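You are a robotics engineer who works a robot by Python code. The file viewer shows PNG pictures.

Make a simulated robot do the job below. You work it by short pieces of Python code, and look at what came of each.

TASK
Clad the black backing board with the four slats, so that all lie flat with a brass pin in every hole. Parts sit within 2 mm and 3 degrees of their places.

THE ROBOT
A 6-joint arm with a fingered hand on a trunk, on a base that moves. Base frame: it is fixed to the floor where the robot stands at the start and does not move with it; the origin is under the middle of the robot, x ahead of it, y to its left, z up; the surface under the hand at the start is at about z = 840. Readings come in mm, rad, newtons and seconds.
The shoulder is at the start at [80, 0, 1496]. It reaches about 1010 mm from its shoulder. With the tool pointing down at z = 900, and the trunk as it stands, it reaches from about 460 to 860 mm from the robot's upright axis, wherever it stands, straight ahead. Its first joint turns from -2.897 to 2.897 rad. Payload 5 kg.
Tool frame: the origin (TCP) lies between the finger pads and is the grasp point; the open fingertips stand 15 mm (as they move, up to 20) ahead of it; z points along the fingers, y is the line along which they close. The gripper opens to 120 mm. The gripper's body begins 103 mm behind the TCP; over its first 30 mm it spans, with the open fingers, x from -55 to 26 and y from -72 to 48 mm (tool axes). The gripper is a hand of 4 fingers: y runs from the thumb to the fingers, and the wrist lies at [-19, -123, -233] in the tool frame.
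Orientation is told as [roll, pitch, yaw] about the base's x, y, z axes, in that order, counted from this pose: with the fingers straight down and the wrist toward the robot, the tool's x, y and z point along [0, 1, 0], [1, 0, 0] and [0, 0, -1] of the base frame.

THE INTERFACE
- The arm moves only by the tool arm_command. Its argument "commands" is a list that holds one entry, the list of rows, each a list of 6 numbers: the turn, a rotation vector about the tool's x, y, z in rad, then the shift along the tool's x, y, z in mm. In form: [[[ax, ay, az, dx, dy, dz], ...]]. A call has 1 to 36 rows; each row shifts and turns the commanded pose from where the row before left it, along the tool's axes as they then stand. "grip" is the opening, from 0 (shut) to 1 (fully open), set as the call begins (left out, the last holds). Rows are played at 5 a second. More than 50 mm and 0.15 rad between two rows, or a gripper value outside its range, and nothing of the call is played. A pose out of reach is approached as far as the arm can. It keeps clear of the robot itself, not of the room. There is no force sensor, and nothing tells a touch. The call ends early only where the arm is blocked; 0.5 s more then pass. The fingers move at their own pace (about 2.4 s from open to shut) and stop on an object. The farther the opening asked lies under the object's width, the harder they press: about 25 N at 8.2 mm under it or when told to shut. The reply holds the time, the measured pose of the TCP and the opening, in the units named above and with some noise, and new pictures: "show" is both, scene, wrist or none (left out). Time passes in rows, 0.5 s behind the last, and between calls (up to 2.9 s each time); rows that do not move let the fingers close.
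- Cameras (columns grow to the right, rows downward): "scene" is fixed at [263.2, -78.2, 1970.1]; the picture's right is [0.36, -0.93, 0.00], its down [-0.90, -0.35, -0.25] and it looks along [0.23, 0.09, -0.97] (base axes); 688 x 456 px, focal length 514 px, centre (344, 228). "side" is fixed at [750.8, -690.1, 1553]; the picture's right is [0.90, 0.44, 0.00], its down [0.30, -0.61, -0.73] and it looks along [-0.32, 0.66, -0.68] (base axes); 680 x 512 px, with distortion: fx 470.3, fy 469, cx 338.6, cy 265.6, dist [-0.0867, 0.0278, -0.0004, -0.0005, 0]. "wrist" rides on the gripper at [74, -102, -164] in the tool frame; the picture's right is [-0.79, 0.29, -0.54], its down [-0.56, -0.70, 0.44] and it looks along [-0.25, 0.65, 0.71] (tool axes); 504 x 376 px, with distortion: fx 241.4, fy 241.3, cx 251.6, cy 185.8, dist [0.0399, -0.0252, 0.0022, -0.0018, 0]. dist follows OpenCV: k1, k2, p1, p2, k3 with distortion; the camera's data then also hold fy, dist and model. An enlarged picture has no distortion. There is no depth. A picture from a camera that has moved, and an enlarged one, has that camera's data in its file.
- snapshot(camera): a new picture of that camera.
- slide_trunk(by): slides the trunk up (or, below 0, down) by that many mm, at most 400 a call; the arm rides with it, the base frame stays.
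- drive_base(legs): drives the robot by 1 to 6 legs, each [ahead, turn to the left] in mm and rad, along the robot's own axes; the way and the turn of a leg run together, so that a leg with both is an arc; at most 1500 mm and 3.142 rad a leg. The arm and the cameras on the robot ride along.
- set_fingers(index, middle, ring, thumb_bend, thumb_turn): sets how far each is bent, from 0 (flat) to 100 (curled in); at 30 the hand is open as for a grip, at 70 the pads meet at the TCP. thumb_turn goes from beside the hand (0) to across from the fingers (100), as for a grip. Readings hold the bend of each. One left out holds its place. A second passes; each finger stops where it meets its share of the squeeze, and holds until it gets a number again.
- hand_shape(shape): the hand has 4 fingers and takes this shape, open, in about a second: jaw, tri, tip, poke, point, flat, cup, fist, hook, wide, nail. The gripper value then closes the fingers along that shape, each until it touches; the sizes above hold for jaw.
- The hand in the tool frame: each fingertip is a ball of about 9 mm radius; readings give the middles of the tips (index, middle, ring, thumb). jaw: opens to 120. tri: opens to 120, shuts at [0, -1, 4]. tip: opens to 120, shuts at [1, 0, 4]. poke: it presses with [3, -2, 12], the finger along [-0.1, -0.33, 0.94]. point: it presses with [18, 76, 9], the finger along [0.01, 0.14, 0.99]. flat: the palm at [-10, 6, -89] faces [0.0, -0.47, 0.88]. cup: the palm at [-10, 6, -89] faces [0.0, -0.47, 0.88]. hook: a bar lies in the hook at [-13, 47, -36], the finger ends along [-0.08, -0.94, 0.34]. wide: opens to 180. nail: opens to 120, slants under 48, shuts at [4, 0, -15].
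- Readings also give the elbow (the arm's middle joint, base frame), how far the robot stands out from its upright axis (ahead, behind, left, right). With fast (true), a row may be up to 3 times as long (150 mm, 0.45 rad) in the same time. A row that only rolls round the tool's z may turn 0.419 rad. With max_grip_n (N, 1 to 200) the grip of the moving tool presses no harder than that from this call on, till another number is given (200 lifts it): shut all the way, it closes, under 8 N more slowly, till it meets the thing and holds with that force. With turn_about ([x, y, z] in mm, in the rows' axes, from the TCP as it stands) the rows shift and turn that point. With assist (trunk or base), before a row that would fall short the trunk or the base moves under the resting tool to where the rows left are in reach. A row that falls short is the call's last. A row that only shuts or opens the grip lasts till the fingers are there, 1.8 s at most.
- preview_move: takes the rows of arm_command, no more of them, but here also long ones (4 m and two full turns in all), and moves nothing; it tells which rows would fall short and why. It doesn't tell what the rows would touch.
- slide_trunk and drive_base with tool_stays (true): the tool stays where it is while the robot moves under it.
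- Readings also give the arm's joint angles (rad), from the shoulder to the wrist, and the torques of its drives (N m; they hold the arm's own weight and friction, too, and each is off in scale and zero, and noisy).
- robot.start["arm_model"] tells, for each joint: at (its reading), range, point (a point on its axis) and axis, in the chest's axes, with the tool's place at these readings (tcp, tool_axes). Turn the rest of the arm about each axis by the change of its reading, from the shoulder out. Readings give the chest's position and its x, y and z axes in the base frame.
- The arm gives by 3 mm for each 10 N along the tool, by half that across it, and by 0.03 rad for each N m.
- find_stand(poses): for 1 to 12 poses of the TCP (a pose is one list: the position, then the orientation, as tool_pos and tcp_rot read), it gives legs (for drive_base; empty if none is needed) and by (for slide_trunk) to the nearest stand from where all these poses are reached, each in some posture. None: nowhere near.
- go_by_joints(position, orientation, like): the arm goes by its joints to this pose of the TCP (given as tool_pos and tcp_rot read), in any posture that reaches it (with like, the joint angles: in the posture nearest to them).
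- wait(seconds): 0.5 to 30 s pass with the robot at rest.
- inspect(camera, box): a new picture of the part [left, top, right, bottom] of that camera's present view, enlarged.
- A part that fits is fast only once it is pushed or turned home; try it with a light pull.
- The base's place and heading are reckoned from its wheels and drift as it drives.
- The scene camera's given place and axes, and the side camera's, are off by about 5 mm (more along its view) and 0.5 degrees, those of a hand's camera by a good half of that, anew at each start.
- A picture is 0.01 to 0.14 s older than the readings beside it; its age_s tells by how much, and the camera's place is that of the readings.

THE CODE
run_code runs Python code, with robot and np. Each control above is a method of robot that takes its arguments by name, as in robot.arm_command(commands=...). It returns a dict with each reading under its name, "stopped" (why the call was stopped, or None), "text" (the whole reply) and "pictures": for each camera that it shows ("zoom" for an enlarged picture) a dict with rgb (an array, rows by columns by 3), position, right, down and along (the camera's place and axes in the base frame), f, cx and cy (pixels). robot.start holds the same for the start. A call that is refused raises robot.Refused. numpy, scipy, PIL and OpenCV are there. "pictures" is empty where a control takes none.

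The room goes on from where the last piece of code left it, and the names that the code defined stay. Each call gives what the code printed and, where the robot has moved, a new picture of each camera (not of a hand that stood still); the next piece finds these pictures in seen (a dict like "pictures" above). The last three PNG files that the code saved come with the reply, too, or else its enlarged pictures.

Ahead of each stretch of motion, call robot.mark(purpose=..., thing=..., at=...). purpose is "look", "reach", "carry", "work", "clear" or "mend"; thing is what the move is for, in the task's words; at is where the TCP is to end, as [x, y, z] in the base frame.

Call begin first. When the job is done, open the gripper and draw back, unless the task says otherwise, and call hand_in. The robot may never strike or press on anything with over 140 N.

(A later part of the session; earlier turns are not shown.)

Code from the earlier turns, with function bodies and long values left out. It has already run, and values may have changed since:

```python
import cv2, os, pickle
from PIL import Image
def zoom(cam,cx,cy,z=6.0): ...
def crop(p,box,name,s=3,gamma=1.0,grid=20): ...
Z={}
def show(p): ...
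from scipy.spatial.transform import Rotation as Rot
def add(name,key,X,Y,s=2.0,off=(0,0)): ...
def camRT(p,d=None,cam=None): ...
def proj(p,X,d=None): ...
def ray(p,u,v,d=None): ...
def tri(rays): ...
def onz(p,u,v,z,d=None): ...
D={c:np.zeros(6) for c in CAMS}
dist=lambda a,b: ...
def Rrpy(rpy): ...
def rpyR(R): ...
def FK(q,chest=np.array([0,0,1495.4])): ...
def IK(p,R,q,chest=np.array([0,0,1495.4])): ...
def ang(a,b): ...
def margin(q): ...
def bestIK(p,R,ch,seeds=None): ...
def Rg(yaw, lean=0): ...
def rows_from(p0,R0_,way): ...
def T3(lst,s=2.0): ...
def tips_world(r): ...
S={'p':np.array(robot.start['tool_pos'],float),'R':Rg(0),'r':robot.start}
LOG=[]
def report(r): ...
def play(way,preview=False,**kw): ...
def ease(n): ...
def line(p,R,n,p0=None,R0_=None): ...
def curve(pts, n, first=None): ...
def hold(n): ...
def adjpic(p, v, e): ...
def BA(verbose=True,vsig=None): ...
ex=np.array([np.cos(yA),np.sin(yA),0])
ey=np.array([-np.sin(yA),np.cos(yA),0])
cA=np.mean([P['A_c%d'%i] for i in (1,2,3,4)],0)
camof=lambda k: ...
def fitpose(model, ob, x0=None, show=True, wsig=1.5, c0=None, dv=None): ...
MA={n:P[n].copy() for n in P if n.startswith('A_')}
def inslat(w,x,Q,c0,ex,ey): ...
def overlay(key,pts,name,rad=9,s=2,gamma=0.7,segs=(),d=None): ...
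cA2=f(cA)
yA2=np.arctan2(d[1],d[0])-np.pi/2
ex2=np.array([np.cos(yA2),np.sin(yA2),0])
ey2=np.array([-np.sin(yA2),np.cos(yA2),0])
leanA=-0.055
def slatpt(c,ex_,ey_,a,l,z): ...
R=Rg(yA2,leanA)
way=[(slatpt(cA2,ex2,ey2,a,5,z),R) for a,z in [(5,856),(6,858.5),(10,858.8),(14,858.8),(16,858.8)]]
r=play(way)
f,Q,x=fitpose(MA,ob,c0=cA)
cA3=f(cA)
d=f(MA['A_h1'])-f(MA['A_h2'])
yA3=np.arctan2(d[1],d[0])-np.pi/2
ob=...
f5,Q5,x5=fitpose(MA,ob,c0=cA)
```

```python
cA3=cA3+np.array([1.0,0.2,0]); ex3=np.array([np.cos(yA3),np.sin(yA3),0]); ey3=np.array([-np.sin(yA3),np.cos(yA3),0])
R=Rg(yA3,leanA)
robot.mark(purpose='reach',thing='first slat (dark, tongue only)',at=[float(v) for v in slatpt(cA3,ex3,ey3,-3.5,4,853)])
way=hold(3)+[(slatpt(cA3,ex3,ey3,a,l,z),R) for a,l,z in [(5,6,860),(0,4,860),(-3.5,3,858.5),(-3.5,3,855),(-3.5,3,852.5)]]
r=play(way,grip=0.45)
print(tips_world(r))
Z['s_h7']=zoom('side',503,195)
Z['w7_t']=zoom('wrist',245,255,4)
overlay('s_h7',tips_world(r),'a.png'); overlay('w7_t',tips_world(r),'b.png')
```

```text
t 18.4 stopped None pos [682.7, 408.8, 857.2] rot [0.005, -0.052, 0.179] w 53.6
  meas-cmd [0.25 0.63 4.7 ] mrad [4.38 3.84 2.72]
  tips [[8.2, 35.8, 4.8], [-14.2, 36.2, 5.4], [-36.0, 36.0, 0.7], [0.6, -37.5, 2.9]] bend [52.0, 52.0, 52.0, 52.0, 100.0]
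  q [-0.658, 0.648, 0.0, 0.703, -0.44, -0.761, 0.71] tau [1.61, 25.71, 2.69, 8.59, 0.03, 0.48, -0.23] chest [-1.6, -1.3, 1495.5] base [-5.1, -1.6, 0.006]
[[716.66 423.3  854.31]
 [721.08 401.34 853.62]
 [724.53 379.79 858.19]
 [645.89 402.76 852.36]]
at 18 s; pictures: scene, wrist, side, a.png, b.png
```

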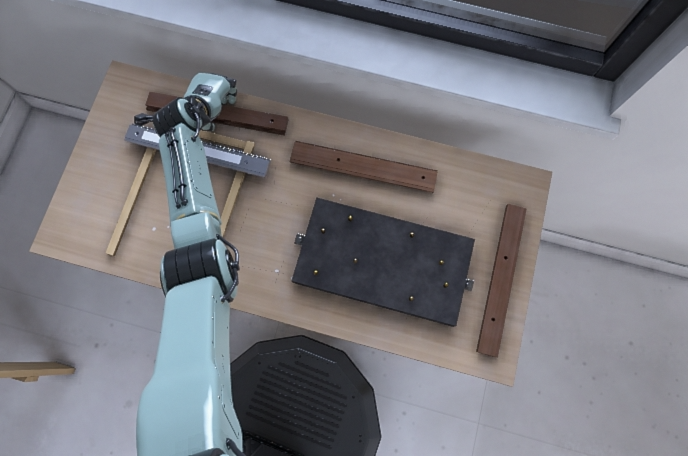

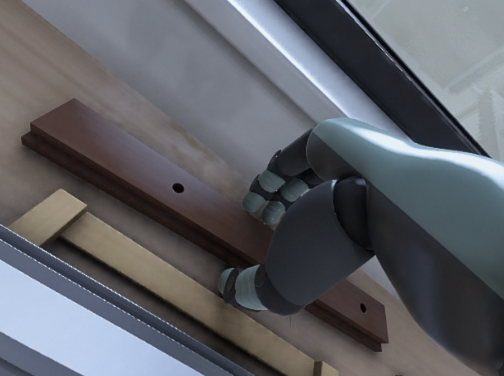

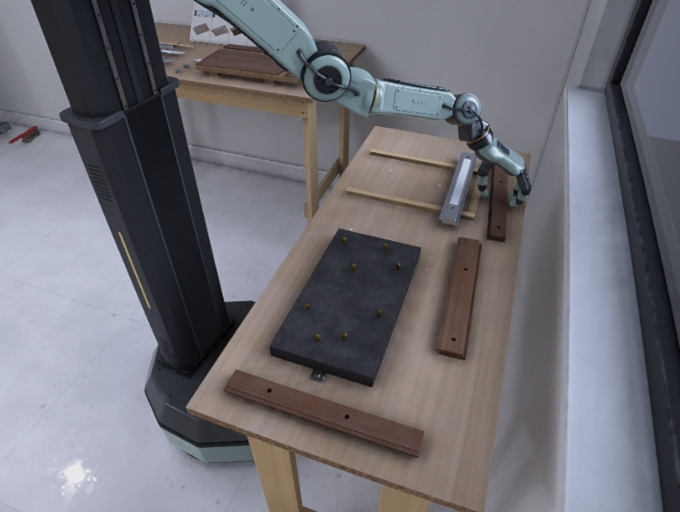

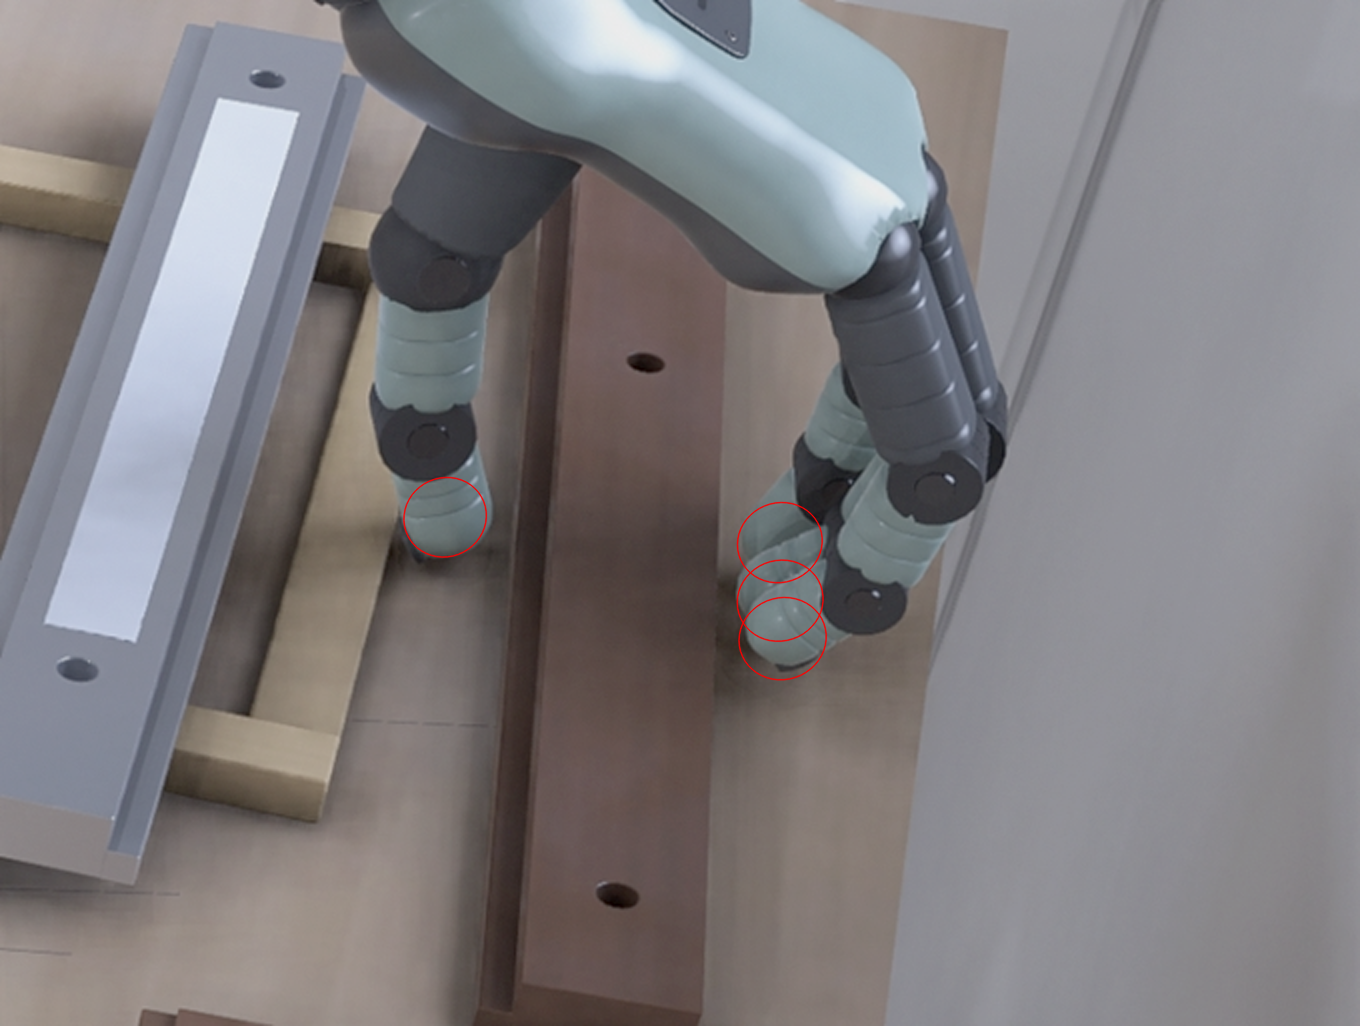

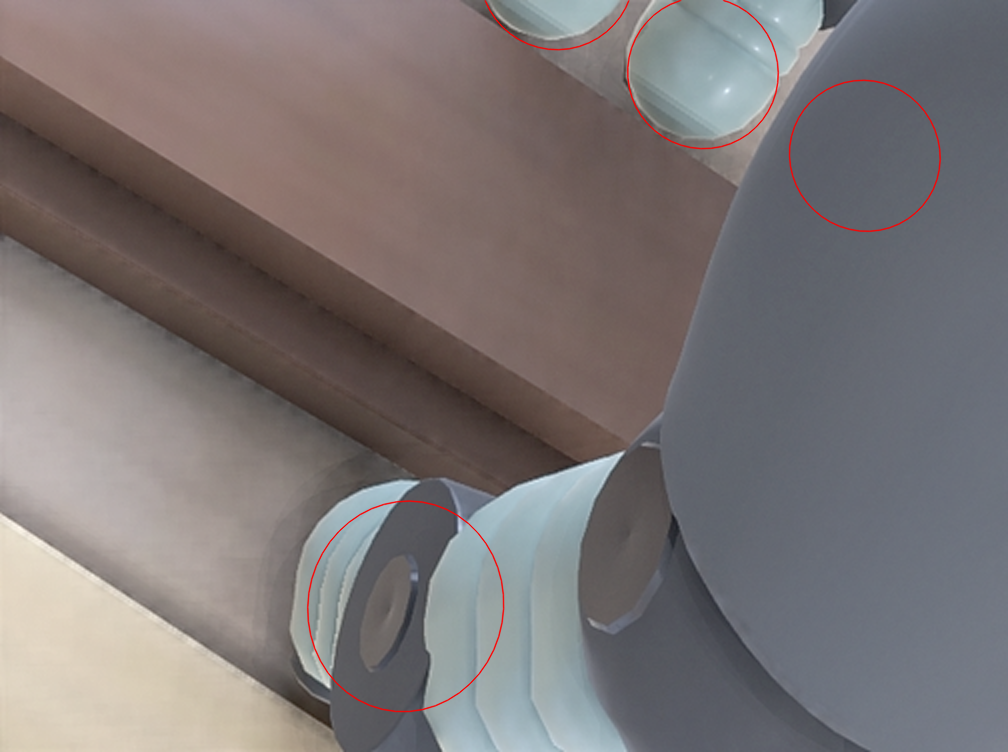

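```python
def Rg(yaw,lean=0,pitch=0):
    return Rrpy([0,0,yaw])@Rot.from_rotvec([lean,0,0]).as_matrix()@Rot.from_rotvec([0,pitch,0]).as_matrix()
for lean,pitch in [(0.02,0),(0.02,0.05),(0.06,0.05)]:
  for bx in (-120,-130,-140,-150):
    out=[]
    for z in (911,900,888):
        q,e=bestIK(np.array([423,-100,z],float),Rg(np.radians(185.9),lean,pitch),np.array([bx,0,1495.4+64]))
        out.append('%.2f %.2f %.2f e%.1f'%(q[3],q[5],q[6],e))
    print(lean,pitch,bx,' | '.join(out))
ob=[('A_h1','s_h7',645,362),('A_h2','s_h7',618,895),('A_c4','s_h7',523,985),('A_c3','s_h7',701,1012)]
for n,k,X,Y in ob: print(n,onz(Z[k],(X+.5)/2,(Y+.5)/2,857.15,D['side']))
h1=onz(Z['s_h7'],645.5/2,362.5/2,857.15,D['side']);h2=onz(Z['s_h7'],618.5/2,895.5/2,857.15,D['side'])
d=(h1-h2)/np.linalg.norm(h1-h2); cA4=h2+135*d; yA4=np.arctan2(d[1],d[0])-np.pi/2; print(cA4,np.degrees(yA4),cA3,np.degrees(yA3))
```

```text
0.02 0 -120 0.84 -2.02 2.90 e0.0 | 0.78 -1.98 2.91 e0.0 | 0.71 -1.93 2.91 e0.0
0.02 0 -130 0.76 -1.99 2.91 e0.0 | 0.70 -1.94 2.91 e0.0 | 0.61 -1.88 2.92 e0.0
0.02 0 -140 0.68 -1.95 2.91 e0.0 | 0.60 -1.90 2.92 e0.0 | 0.49 -1.82 2.93 e0.0
0.02 0 -150 0.57 -1.90 2.92 e0.0 | 0.46 -1.83 2.93 e0.0 | 0.21 -1.68 2.95 e0.6
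0.02 0.05 -120 0.85 -2.02 2.93 e0.0 | 0.79 -1.98 2.94 e0.0 | 0.72 -1.92 2.95 e0.0
0.02 0.05 -130 0.78 -1.99 2.94 e0.0 | 0.71 -1.94 2.95 e0.0 | 0.63 -1.88 2.96 e0.0
0.02 0.05 -140 0.69 -1.95 2.95 e0.0 | 0.62 -1.90 2.96 e0.0 | 0.51 -1.83 2.97 e0.0
0.02 0.05 -150 0.59 -1.90 2.96 e0.0 | 0.49 -1.84 2.97 e0.0 | 0.27 -1.70 2.99 e0.0
0.06 0.05 -120 0.93 -2.02 2.93 e0.0 | 0.88 -1.98 2.93 e0.0 | 0.82 -1.94 2.94 e0.0
0.06 0.05 -130 0.87 -1.99 2.93 e0.0 | 0.81 -1.95 2.94 e0.0 | 0.74 -1.90 2.95 e0.0
0.06 0.05 -140 0.80 -1.96 2.94 e0.0 | 0.73 -1.92 2.95 e0.0 | 0.66 -1.86 2.96 e0.0
0.06 0.05 -150 0.71 -1.93 2.95 e0.0 | 0.64 -1.88 2.96 e0.0 | 0.54 -1.81 2.97 e0.0
A_h1 [674.07 480.21 857.15]
A_h2 [711.39 273.3  857.15]
A_c4 [700.25 234.85 857.15]
A_c3 [734.67 242.17 857.15]
[687.42 406.15 857.15] 10.223671486214586 [686.43 405.83 859.02] 10.115242962960266
at 18 s; pictures: none, as the robot has not moved
```

```python
ex4=np.array([np.cos(yA4),np.sin(yA4),0]); ey4=np.array([-np.sin(yA4),np.cos(yA4),0])
leanA,pitchA=0.02,0.02
R=Rg(yA4,leanA,pitchA)
tgt=slatpt(cA4,ex4,ey4,0.5,4,858.5)
robot.mark(purpose='reach',thing='first slat (dark, tongue only)',at=[float(v) for v in tgt])
way=[(S['p']+[0,0,5],S['R'])]+line(tgt,R,3,p0=S['p']+[0,0,5])
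r=play(way)
r=play(hold(3),grip=0.0,max_grip_n=12)
print(tips_world(r))
Z['s_h8']=zoom('side',503,195); Z['w8_a']=zoom('wrist',100,155,3); Z['w8_b']=zoom('wrist',320,305,3)
robot.mark(purpose='carry',thing='first slat (dark, tongue only)',at=[423.0,-100.0,888.0])
r=play(line(S['p']+[0,0,12],R,4))
print(tips_world(r))
Z['s_h9']=zoom('side',503,195); Z['w9_a']=zoom('wrist',100,155,3); Z['w9_b']=zoom('wrist',320,305,3)
crop(Z['s_h9'],[0,0,680,513],'a.png',s=2,gamma=0.7,grid=40)
def pair(k1,k2,name):
    a=np.hstack([Z[k1]['rgb'],Z[k2]['rgb']]); crop({'rgb':a},[0,0,a.shape[1],a.shape[0]],name,s=2,gamma=0.7,grid=0)
crop(Z['w9_a'],[0,0,504,376],'b.png',s=2,gamma=0.7,grid=40)
crop(Z['w9_b'],[0,0,504,376],'c.png',s=2,gamma=0.7,grid=40)
```

```text
t 19.5 stopped None pos [686.2, 412.1, 858.8] rot [0.019, 0.024, 0.177] w 52.9
  meas-cmd [-1.01  1.92  0.3 ] mrad [-1.69  3.76 -1.41]
  tips [[8.2, 35.8, 4.8], [-14.2, 36.2, 5.4], [-36.0, 36.0, 0.7], [0.6, -37.5, 2.9]] bend [52.0, 52.0, 52.0, 52.0, 100.0]
  q [-0.639, 0.719, 0.0, 0.602, -0.358, -0.777, 0.654] tau [0.67, 29.93, 3.47, 11.67, -0.28, 1.13, -0.12] chest [-0.6, -0.5, 1496.5] base [-5.1, -1.6, 0.006]
t 21.2 stopped None pos [686.5, 412.2, 858.9] rot [0.019, 0.022, 0.18] w 31.3
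  meas-cmd [-0.71  2.02  0.4 ] mrad [-1.34  1.79  1.58]
  tips [[7.7, 20.9, 5.2], [-13.9, 21.6, 4.3], [-36.3, 20.6, 1.5], [-0.2, -29.0, 3.3]] bend [62.0, 61.0, 62.0, 56.0, 100.0]
  q [-0.639, 0.719, 0.0, 0.604, -0.356, -0.777, 0.651] tau [1.14, 27.71, 3.35, 10.79, 0.05, 0.66, -0.21] chest [-0.7, -0.9, 1496.5] base [-5.1, -1.6, 0.006]
[[705.55 423.59 853.39]
 [710.12 402.46 853.86]
 [713.21 380.2  856.26]
 [657.93 406.86 856.24]]
t 22.5 stopped None pos [687.6, 410.7, 869.4] rot [0.02, 0.024, 0.178] w 21.3
  meas-cmd [ 0.39  0.52 -1.1 ] mrad [-0.71  3.94 -0.44]
  tips [[7.0, 9.0, 2.7], [-13.2, 18.4, 2.8], [-36.8, 17.0, 0.0], [1.2, -12.4, 1.1]] bend [71.0, 65.0, 65.0, 63.0, 100.0]
  q [-0.637, 0.696, 0.0, 0.682, -0.339, -0.827, 0.627] tau [1.62, 30.86, 2.69, 11.75, -0.17, 1.07, -0.13] chest [-0.6, -0.6, 1496.5] base [-5.1, -1.6, 0.006]
[[695.15 419.22 866.63]
 [707.96 401.01 865.9 ]
 [710.82 377.49 868.26]
 [675.16 409.7  868.62]]
at 23 s; pictures: scene, wrist, side, a.png, b.png, c.png
```

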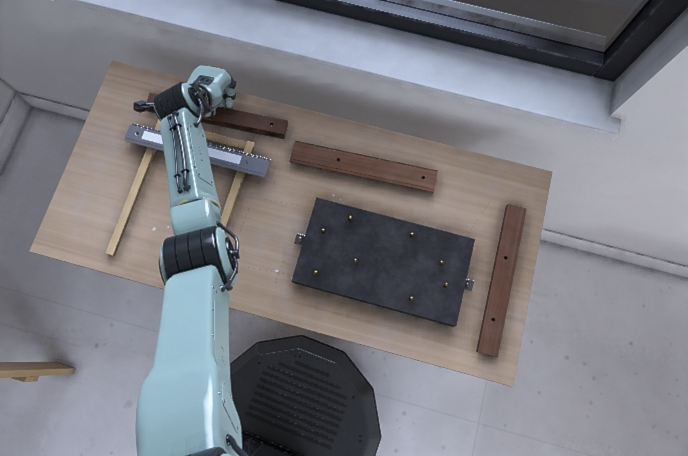

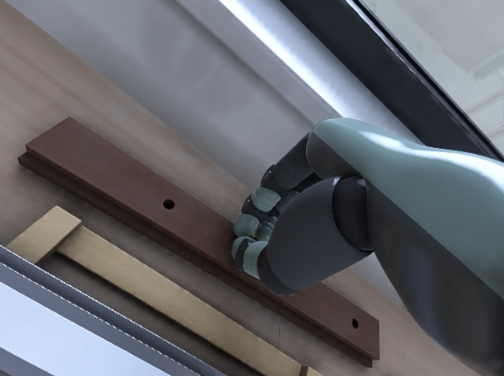

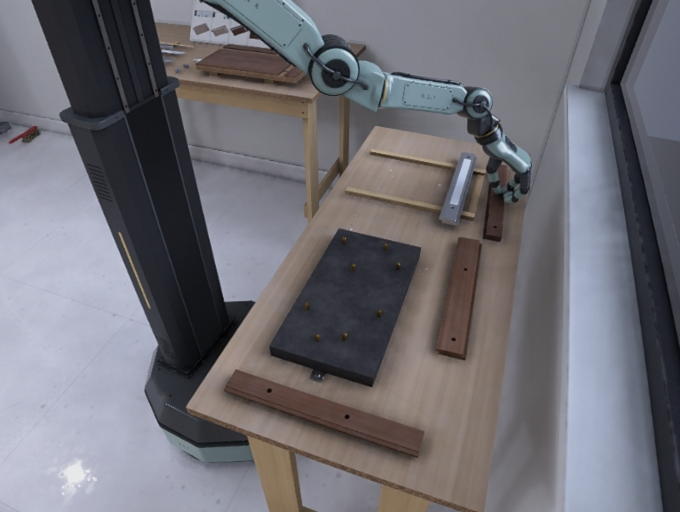

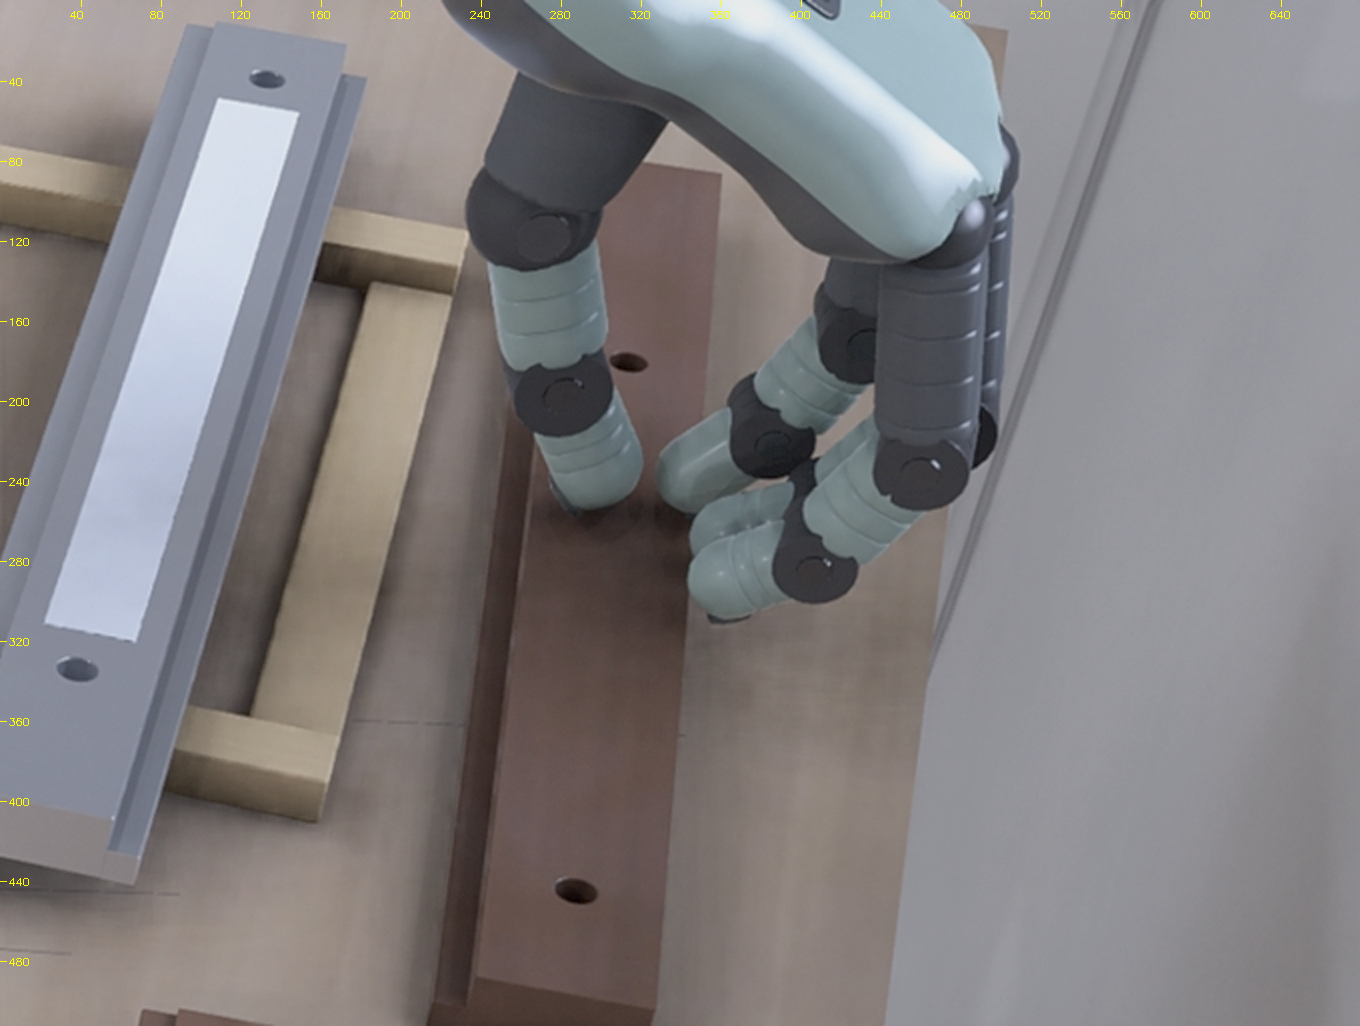

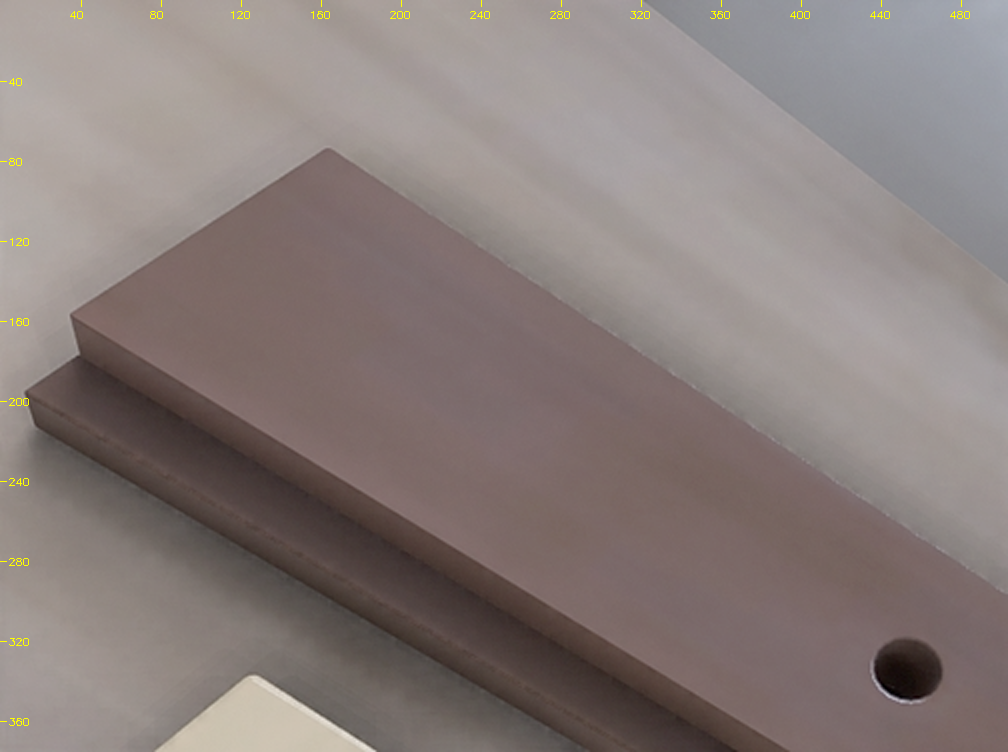

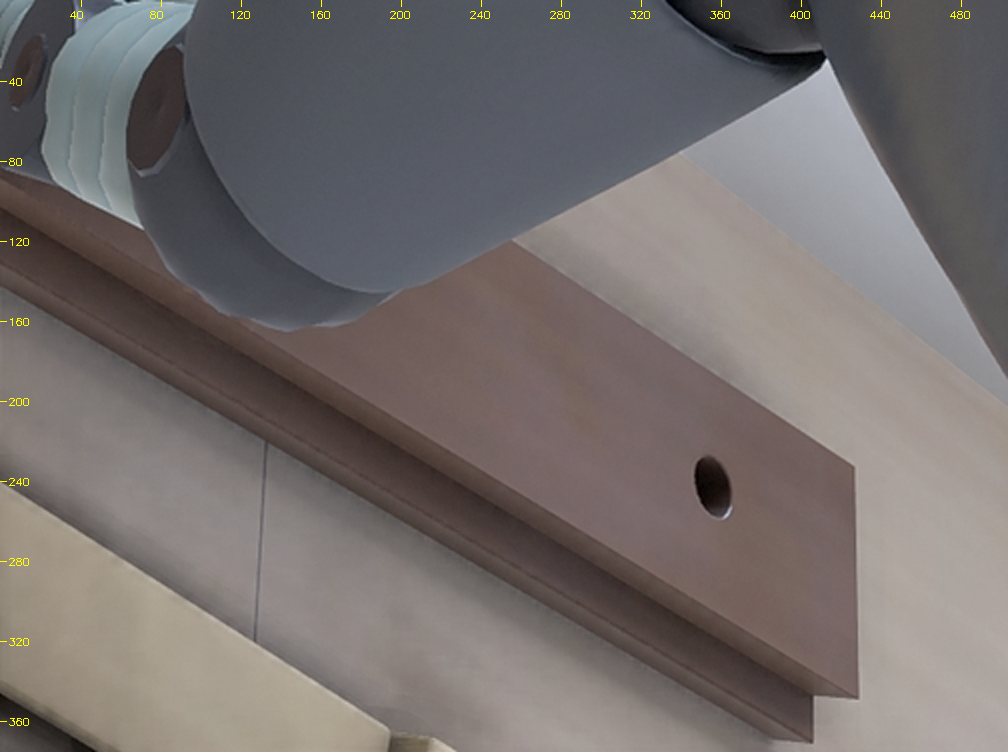

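```python
ob=[('A_c1','w9_a',328,148),('A_c2','w9_a',70,315),('A_t1','w9_a',25,391),('A_h1','w9_a',907,670),('A_h2','w9_b',713,487),('A_c3','w9_b',854,466),('A_c4','w9_b',858,698),('A_b1','w9_b',777,739),
('A_h1','s_h9',629,362),('A_h2','s_h9',576,891),('A_c4','s_h9',476,976),('A_c3','s_h9',655,1009),('A_c1','s_h9',721,174)]
f,Q,x=fitpose(MA,ob,c0=cA)
print(inslat(tips_world(LOG[-1]),x,Q,cA,ex,ey))
cA5=f(cA); d=f(MA['A_h1'])-f(MA['A_h2']); yA5=np.arctan2(d[1],d[0])-np.pi/2; print(cA5,np.degrees(yA5))
crop(Z['s_h8'],[200,170,480,370],'a.png',s=5,gamma=0.6,grid=20)
crop(Z['s_h9'],[200,150,480,350],'b.png',s=5,gamma=0.6,grid=20)
Z['w9_t']=zoom('wrist',255,235,4)
overlay('w9_t',tips_world(LOG[-1]),'c.png')
```

```text
shift [-0.84 -2.18  0.22] rot deg [-0.06  0.26 -1.42] wrist adj [-0.08 -0.2  -0.55  2.81 -1.08  0.47] res px [-0.1  0.2  0.1 -0.5 -0.2  0.6  0.2 -0.5  0.1 -0.6 -0.3  0.6  0.8  0.4 -0.6 -0.2 -0.4  0.1 -0.  -0.   0.2  0.3 -0.1 -0.3  0.3 -0.1]
[[ 15.18  13.35   9.36]
 [ 25.01  -6.64   8.68]
 [ 24.17 -30.31  11.02]
 [ -6.05   7.05  11.26]]
[682.18 403.67 857.34] 8.940259442621787
at 23 s; pictures: a.png, b.png, c.png
```

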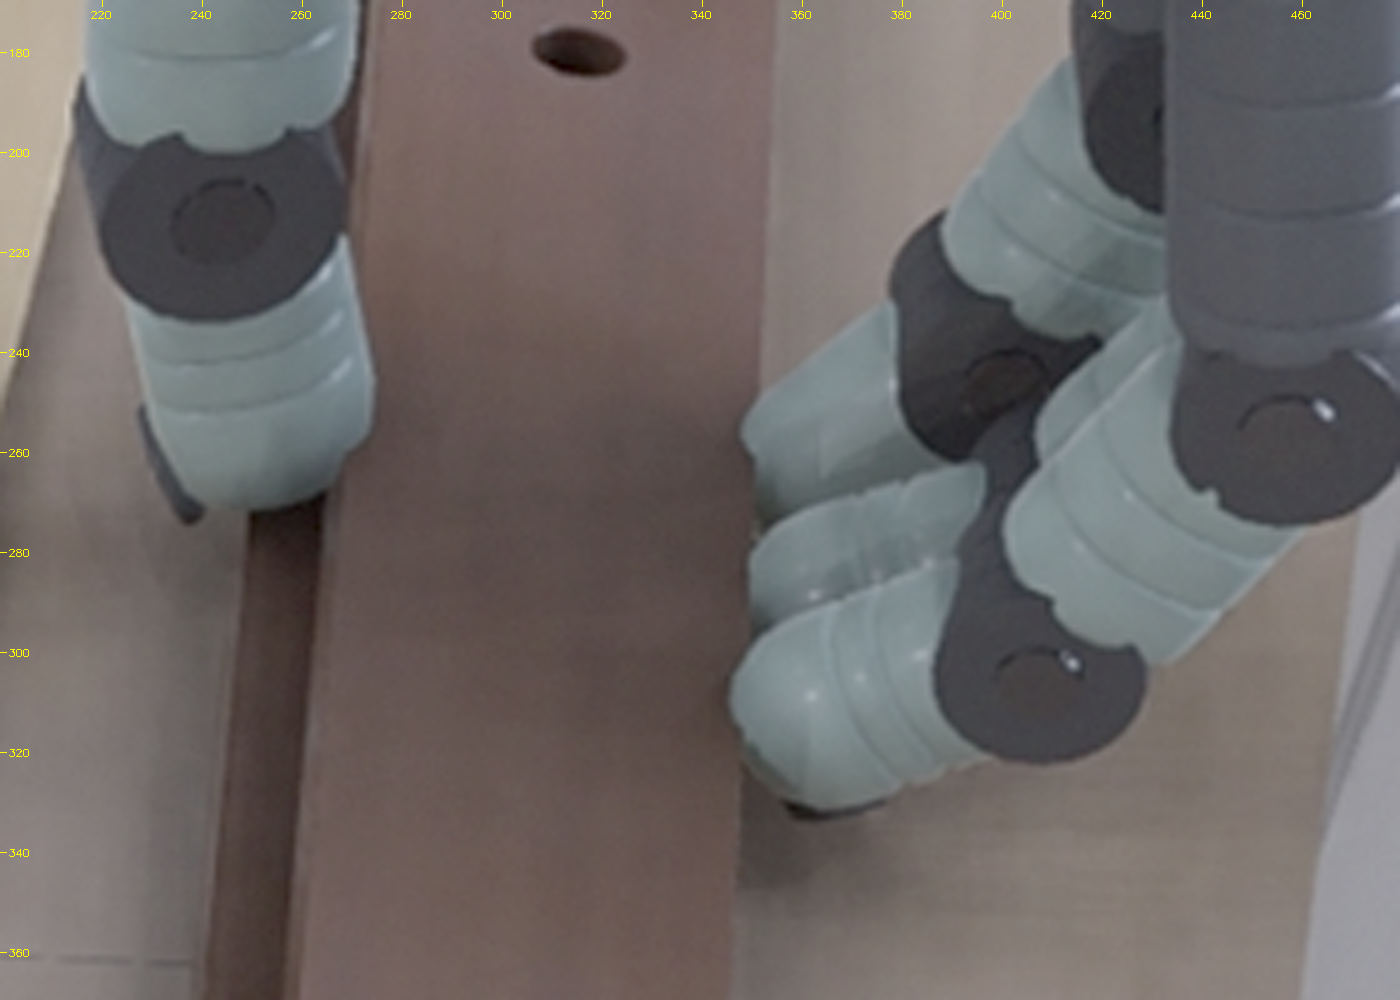

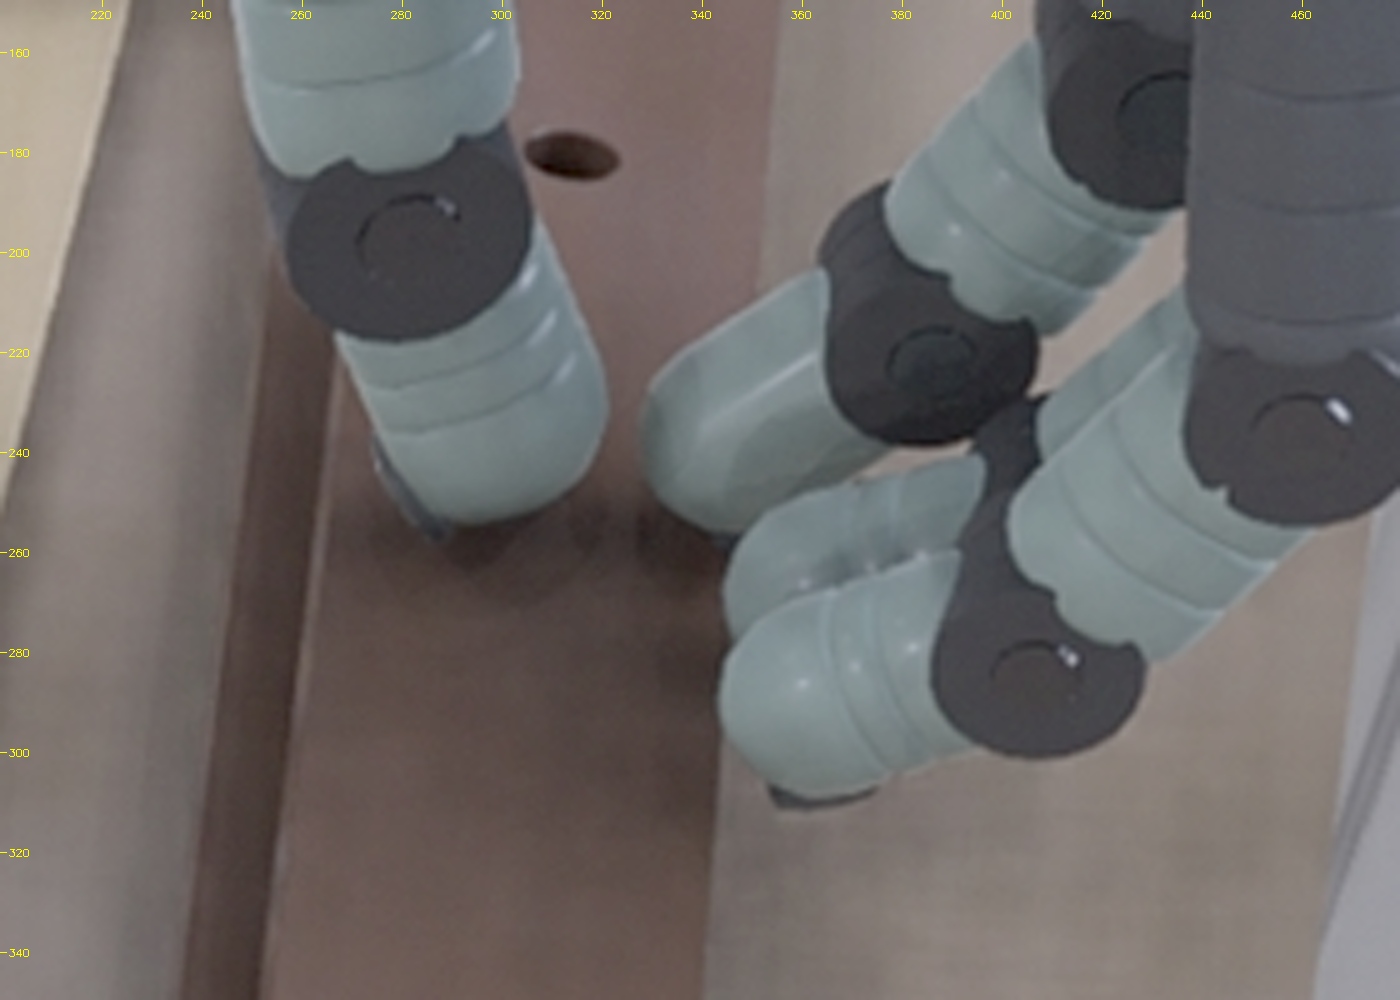

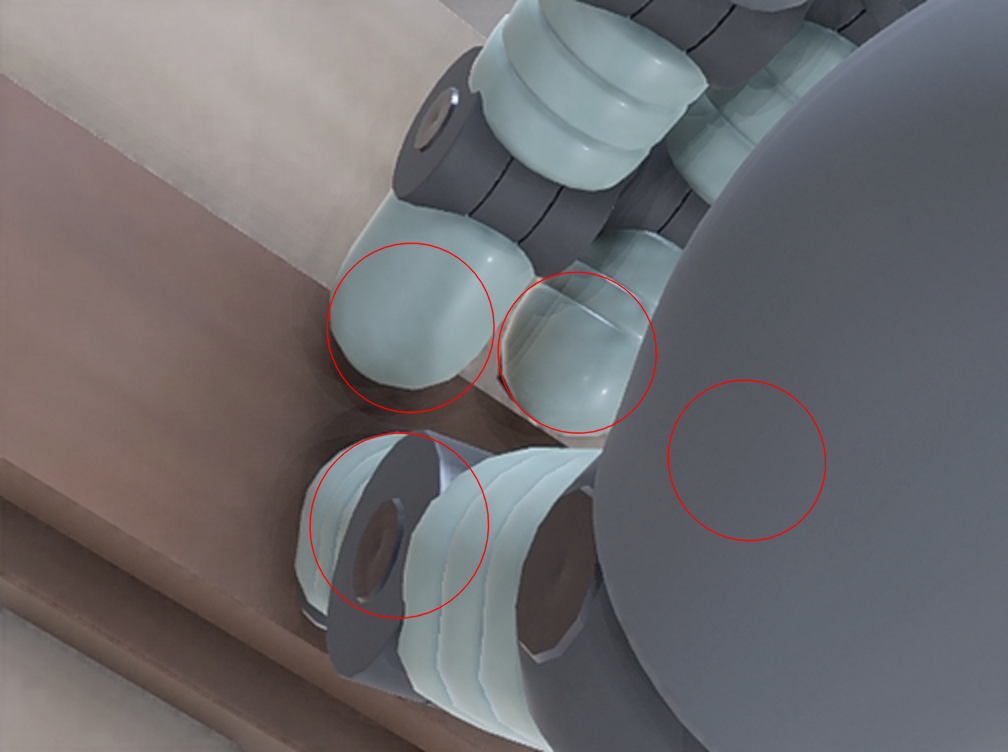

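```python
def to_plane(key,r_,X,Y,xt,s=2.0):
    C,w=ray(Z[key],(X+.5)/s,(Y+.5)/s,D[camof(key)]); Rm=Rrpy(r_['tcp_rot']); t=np.array(r_['tool_pos'])
    Cl=Rm.T@(C-t); wl=Rm.T@w; return Cl+wl*(xt-Cl[0])/wl[0]
data=[('s_h0',robot.start,(366,453),(461,270),(960,651),(968,484)),('s_h1',LOG[0],(460,441),(484,274),(889,622),(973,503)),
('s_h2',LOG[2],(493,470),(506,312),(800,663),(907,565)),('s_h9',LOG[-1],(563,395),(545,237),(814,571),(921,472)),('s_h7',LOG[9],(427,440),(444,279),(863,602),(935,488))]
for k,r_,tD,tP,fD,fP in data:
    tp=np.array(r_['fingertips'])
    a=to_plane(k,r_,*tD,tp[3,0]-10.5); b=to_plane(k,r_,*fD,tp[2,0]-9.5); c=to_plane(k,r_,*fP,tp[2,0]-10); e=to_plane(k,r_,*tP,tp[3,0]-14)
    da=tp[3]-a; db=tp[2]-b
    print(k,r_['bend'],'thumb tip',tp[3,1:],'DIP',a[1:],'MP',e[1:],'incl %.0f len %.0f'%(np.degrees(np.arctan2(da[1],da[2])),np.hypot(*da[1:])),'| ring tip',tp[2,1:],'DIP',b[1:],'PIP',c[1:],'incl %.0f len %.0f'%(np.degrees(np.arctan2(-db[1],db[2])),np.hypot(*db[1:])))
def profile(key,r_,i,name,half=30,sc=12):
    Rm=Rrpy(r_['tcp_rot']); t=np.array(r_['tool_pos']); tp=np.array(r_['fingertips'])[i]
    g=np.arange(-half,half,1/sc); yy,zz=np.meshgrid(g,g)
    L_=np.stack([np.full_like(yy,tp[0]),tp[1]+yy,tp[2]+zz-8],-1); uv=(proj(Z[key],t+L_@Rm.T,D[camof(key)])-0.5).astype(np.float32)
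    im=cv2.remap(Z[key]['rgb'],uv[...,0],uv[...,1],cv2.INTER_CUBIC); im=((im/255.)**0.6*255).astype(np.uint8)
    c=(half*sc,(half+8)*sc); cv2.circle(im,c,9*sc,(255,0,0),1,cv2.LINE_AA); cv2.circle(im,c,2,(255,0,0),-1)
    return im
Image.fromarray(np.hstack([profile('s_h0',robot.start,3,''),profile('s_h0',robot.start,2,'')])).save('a.png')
Image.fromarray(np.hstack([profile('s_h1',LOG[0],3,''),profile('s_h1',LOG[0],2,'')])).save('b.png')
Image.fromarray(np.hstack([profile('s_h9',LOG[-1],3,''),profile('s_h9',LOG[-1],0,'')])).save('c.png')
```

```text
s_h0 [30.0, 30.0, 30.0, 30.0, 97.0] thumb tip [-68.7   1.7] DIP [-59.89 -25.24] MP [-46.16 -65.74] incl -18 len 28 | ring tip [68.1 -0.3] DIP [ 71.4  -20.68] PIP [ 65.19 -52.75] incl 9 len 21
s_h1 [52.0, 52.0, 52.0, 52.0, 100.0] thumb tip [-35.8   2.8] DIP [-43.9  -22.92] MP [-47.84 -65.6 ] incl 17 len 27 | ring tip [36.   0.2] DIP [ 48.27 -15.82] PIP [ 56.83 -47.11] incl 37 len 20
s_h2 [61.0, 61.0, 62.0, 59.0, 100.0] thumb tip [-26.8   3.7] DIP [-36.44 -24.18] MP [-45.49 -65.27] incl 19 len 30 | ring tip [20.8  0.2] DIP [ 34.29 -14.06] PIP [ 47.09 -43.61] incl 43 len 20
s_h9 [71.0, 65.0, 65.0, 63.0, 100.0] thumb tip [-12.4   1.1] DIP [-25.72 -24.25] MP [-39.42 -64.57] incl 28 len 29 | ring tip [17.  0.] DIP [ 31.2  -14.92] PIP [ 45.05 -44.11] incl 44 len 21
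s_h7 [52.0, 52.0, 52.0, 52.0, 100.0] thumb tip [-37.5   2.9] DIP [-44.9  -23.52] MP [-47.81 -66.8 ] incl 16 len 27 | ring tip [36.   0.7] DIP [ 49.3  -17.26] PIP [ 57.56 -47.94] incl 37 len 22
at 23 s; pictures: a.png, b.png, c.png
```

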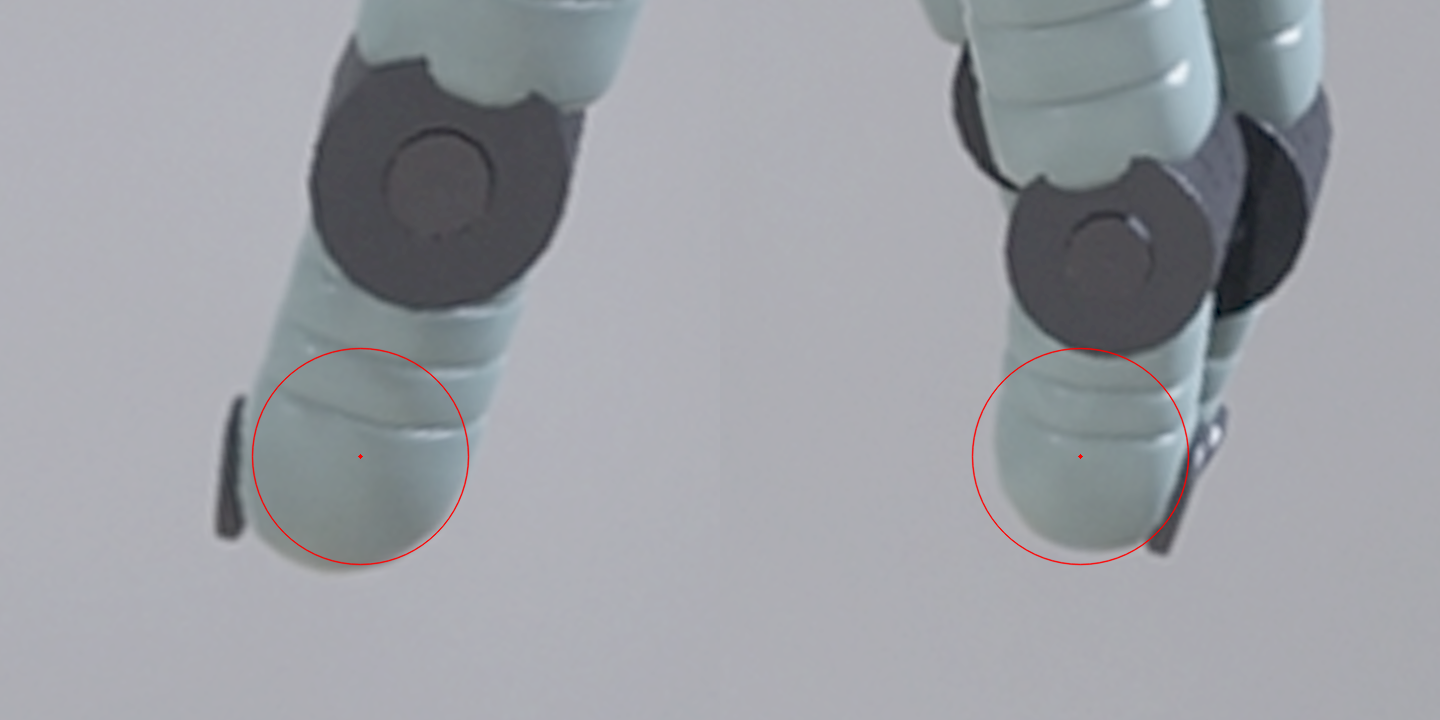

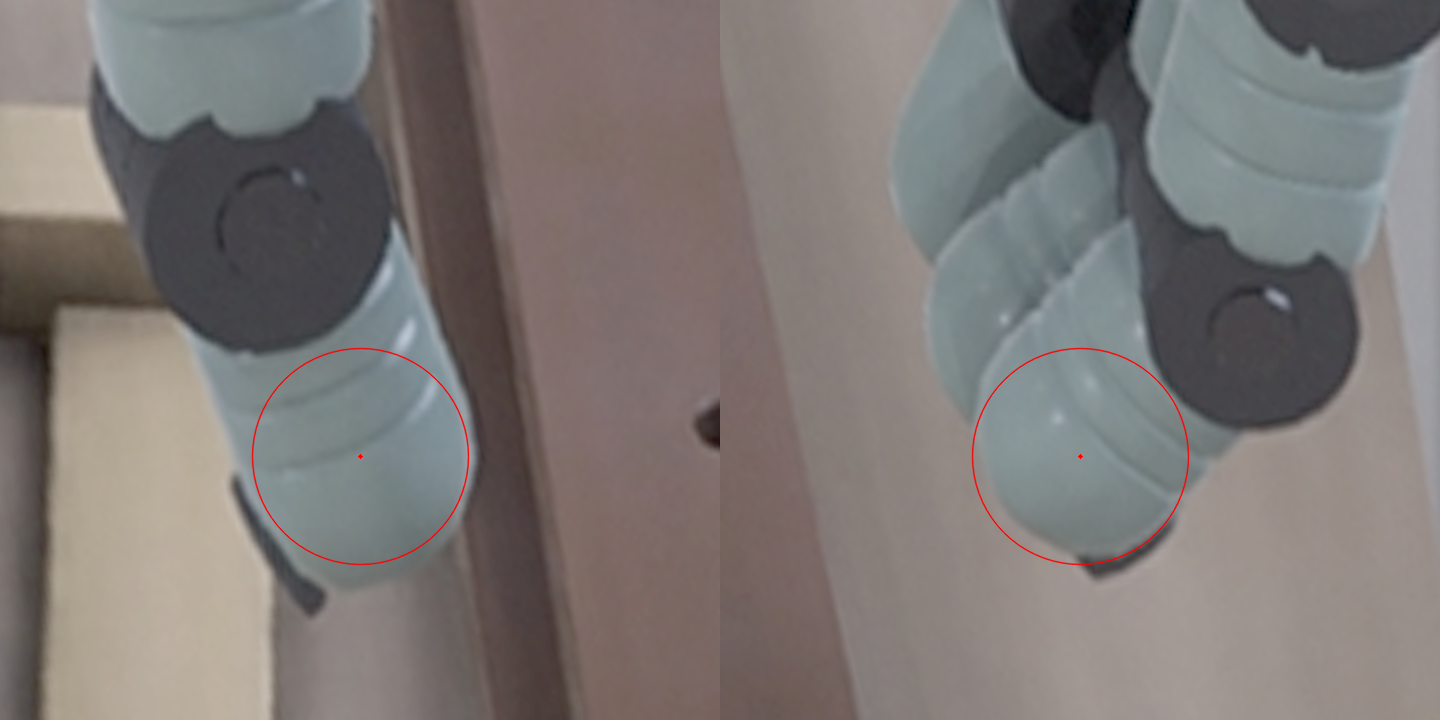

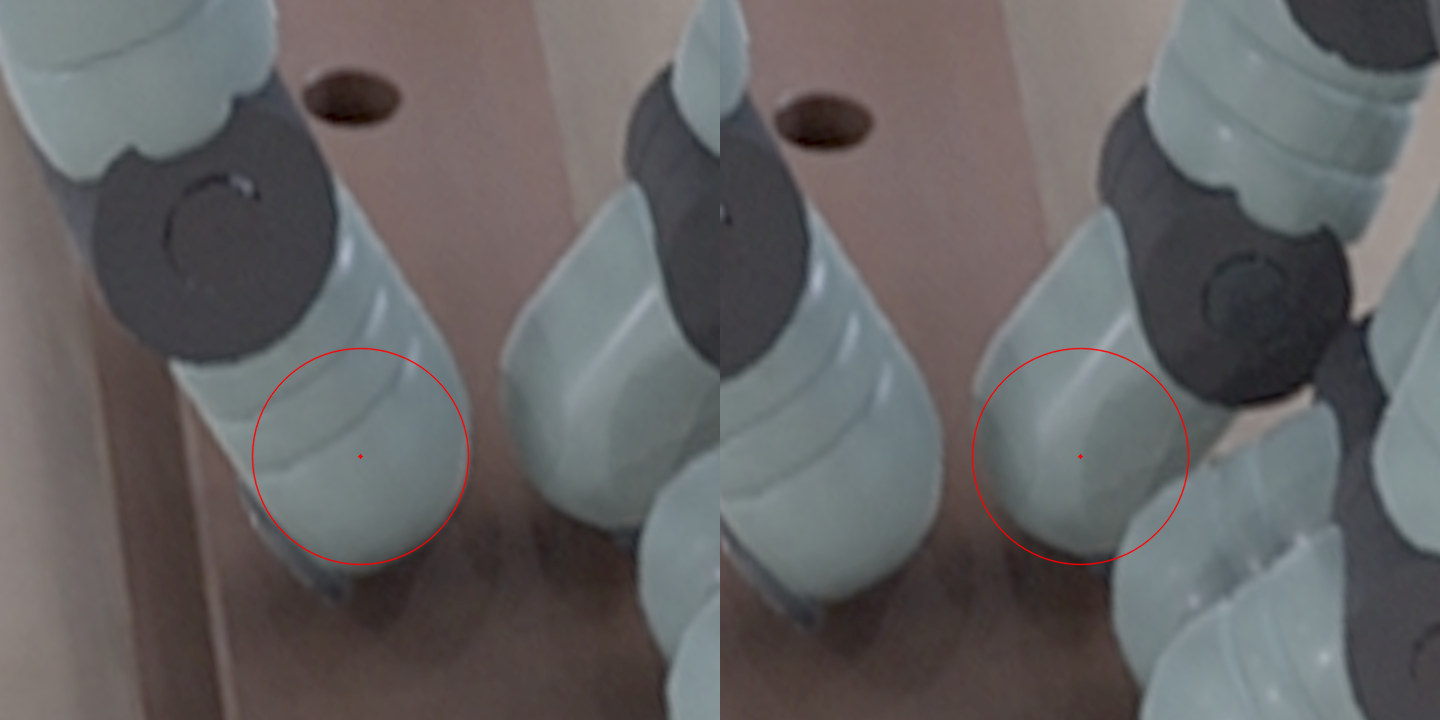

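```python
def section(key,c,yaw,along,prof,name=None,half=(-50,50),hz=(-22,22),sc=14,pts=(),Q=None):
    ex_=np.array([np.cos(yaw),np.sin(yaw),0]); ey_=np.array([-np.sin(yaw),np.cos(yaw),0]); ez_=np.array([0,0,1.])
    a,h=np.meshgrid(np.arange(half[0],half[1],1/sc),np.arange(hz[1],hz[0],-1/sc))
    W=c+a[...,None]*ex_+along*ey_+h[...,None]*ez_
    uv=(proj(Z[key],W,D[camof(key)])-0.5).astype(np.float32)
    im=cv2.remap(Z[key]['rgb'],uv[...,0],uv[...,1],cv2.INTER_CUBIC); im=((im/255.)**0.6*255).astype(np.uint8)
    px=lambda q:(np.stack([(np.array(q)[...,0]-half[0])*sc,(hz[1]-np.array(q)[...,1])*sc],-1)).astype(np.int32)
    cv2.polylines(im,[px(prof)],True,(255,255,0),1,cv2.LINE_AA)
    for w in pts:
        l=w-c; cv2.circle(im,tuple(int(v) for v in px([l@ex_,l[2]])),9*sc,(255,0,0),1,cv2.LINE_AA)
    return im
profA=[(-17.75,0),(17.75,0),(17.75,-15.8),(-24.75,-15.8),(-24.75,-8.3),(-17.75,-8.3)]
ob=[('A_h1','s_h8',2*315.5,2*180)]
crop(Z['s_h8'],[0,0,680,513],'c.png',s=2,gamma=0.7,grid=40)
def holefit(key,X,Y,rad=20,dark=True):
    # centre of a hole near display (2x) position: ellipse fitted to strongest edge along rays
    g=cv2.GaussianBlur(Z[key]['rgb'].astype(np.float32),(0,0),0.7)
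    c=np.array([(X+.5)/2-.5,(Y+.5)/2-.5])
    for it in range(2):
        pts=[]
        rr=np.arange(2,rad,0.25)
        for t in np.linspace(0,2*np.pi,60,endpoint=False):
            u=(c[0]+rr*np.cos(t)).astype(np.float32)[None]; v=(c[1]+rr*np.sin(t)).astype(np.float32)[None]
            p=cv2.remap(g,u,v,cv2.INTER_LINEAR)[0]; ref=np.median(p[-8:],0); dd=np.linalg.norm(p-ref,axis=1)
            th=max(0.4*np.percentile(dd,85),7); i=np.nonzero(dd>th)[0]
            if len(i): pts.append([u[0,i[-1]],v[0,i[-1]]])
        pts=np.array(pts,np.float32)
        for _ in range(3):
            (cx,cy),(A_,B_),an=cv2.fitEllipse(pts); th=np.radians(an)
            q=(pts-[cx,cy])@np.array([[np.cos(th),-np.sin(th)],[np.sin(th),np.cos(th)]]); e=np.abs(np.hypot(q[:,0]/(A_/2),q[:,1]/(B_/2))-1)
            pts=pts[e<max(np.percentile(e,85),0.04)]
        c=np.array([cx,cy])
    return 2*(c[0]+.5)-.5,2*(c[1]+.5)-.5,A_,B_
a=holefit('s_h8',631,360,15); b=holefit('s_h8',590,890,17); print(a,b)
h1=onz(Z['s_h8'],(a[0]+.5)/2,(a[1]+.5)/2,857.15,D['side']);h2=onz(Z['s_h8'],(b[0]+.5)/2,(b[1]+.5)/2,857.15,D['side'])
d=(h1-h2)/np.linalg.norm(h1-h2); c8=h2+135*d; y8=np.arctan2(d[1],d[0])-np.pi/2
tw=tips_world(LOG[-2]); al=(tw-c8)@d; print(c8,np.degrees(y8),al)
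Image.fromarray(np.vstack([section('s_h8',c8,y8,al[3],profA,pts=[tw[3]]),section('s_h8',c8,y8,al[2],profA,pts=[tw[2]])])).save('a.png')
Image.fromarray(np.vstack([section('s_h8',c8,y8,al[0],profA,pts=[tw[0]]),section('s_h8',c8,y8,al[1],profA,pts=[tw[1]])])).save('b.png')
```

```text
(np.float64(631.2091674804688), np.float64(360.5478515625), 9.949965476989746, 18.538991928100586) (np.float64(596.141845703125), np.float64(892.1021118164062), 12.336629867553711, 21.26180648803711)
[683.93 405.26 857.15] 9.878395441131177 [ 14.35  -7.25 -29.71   6.04]
at 23 s; pictures: c.png, a.png, b.png
```

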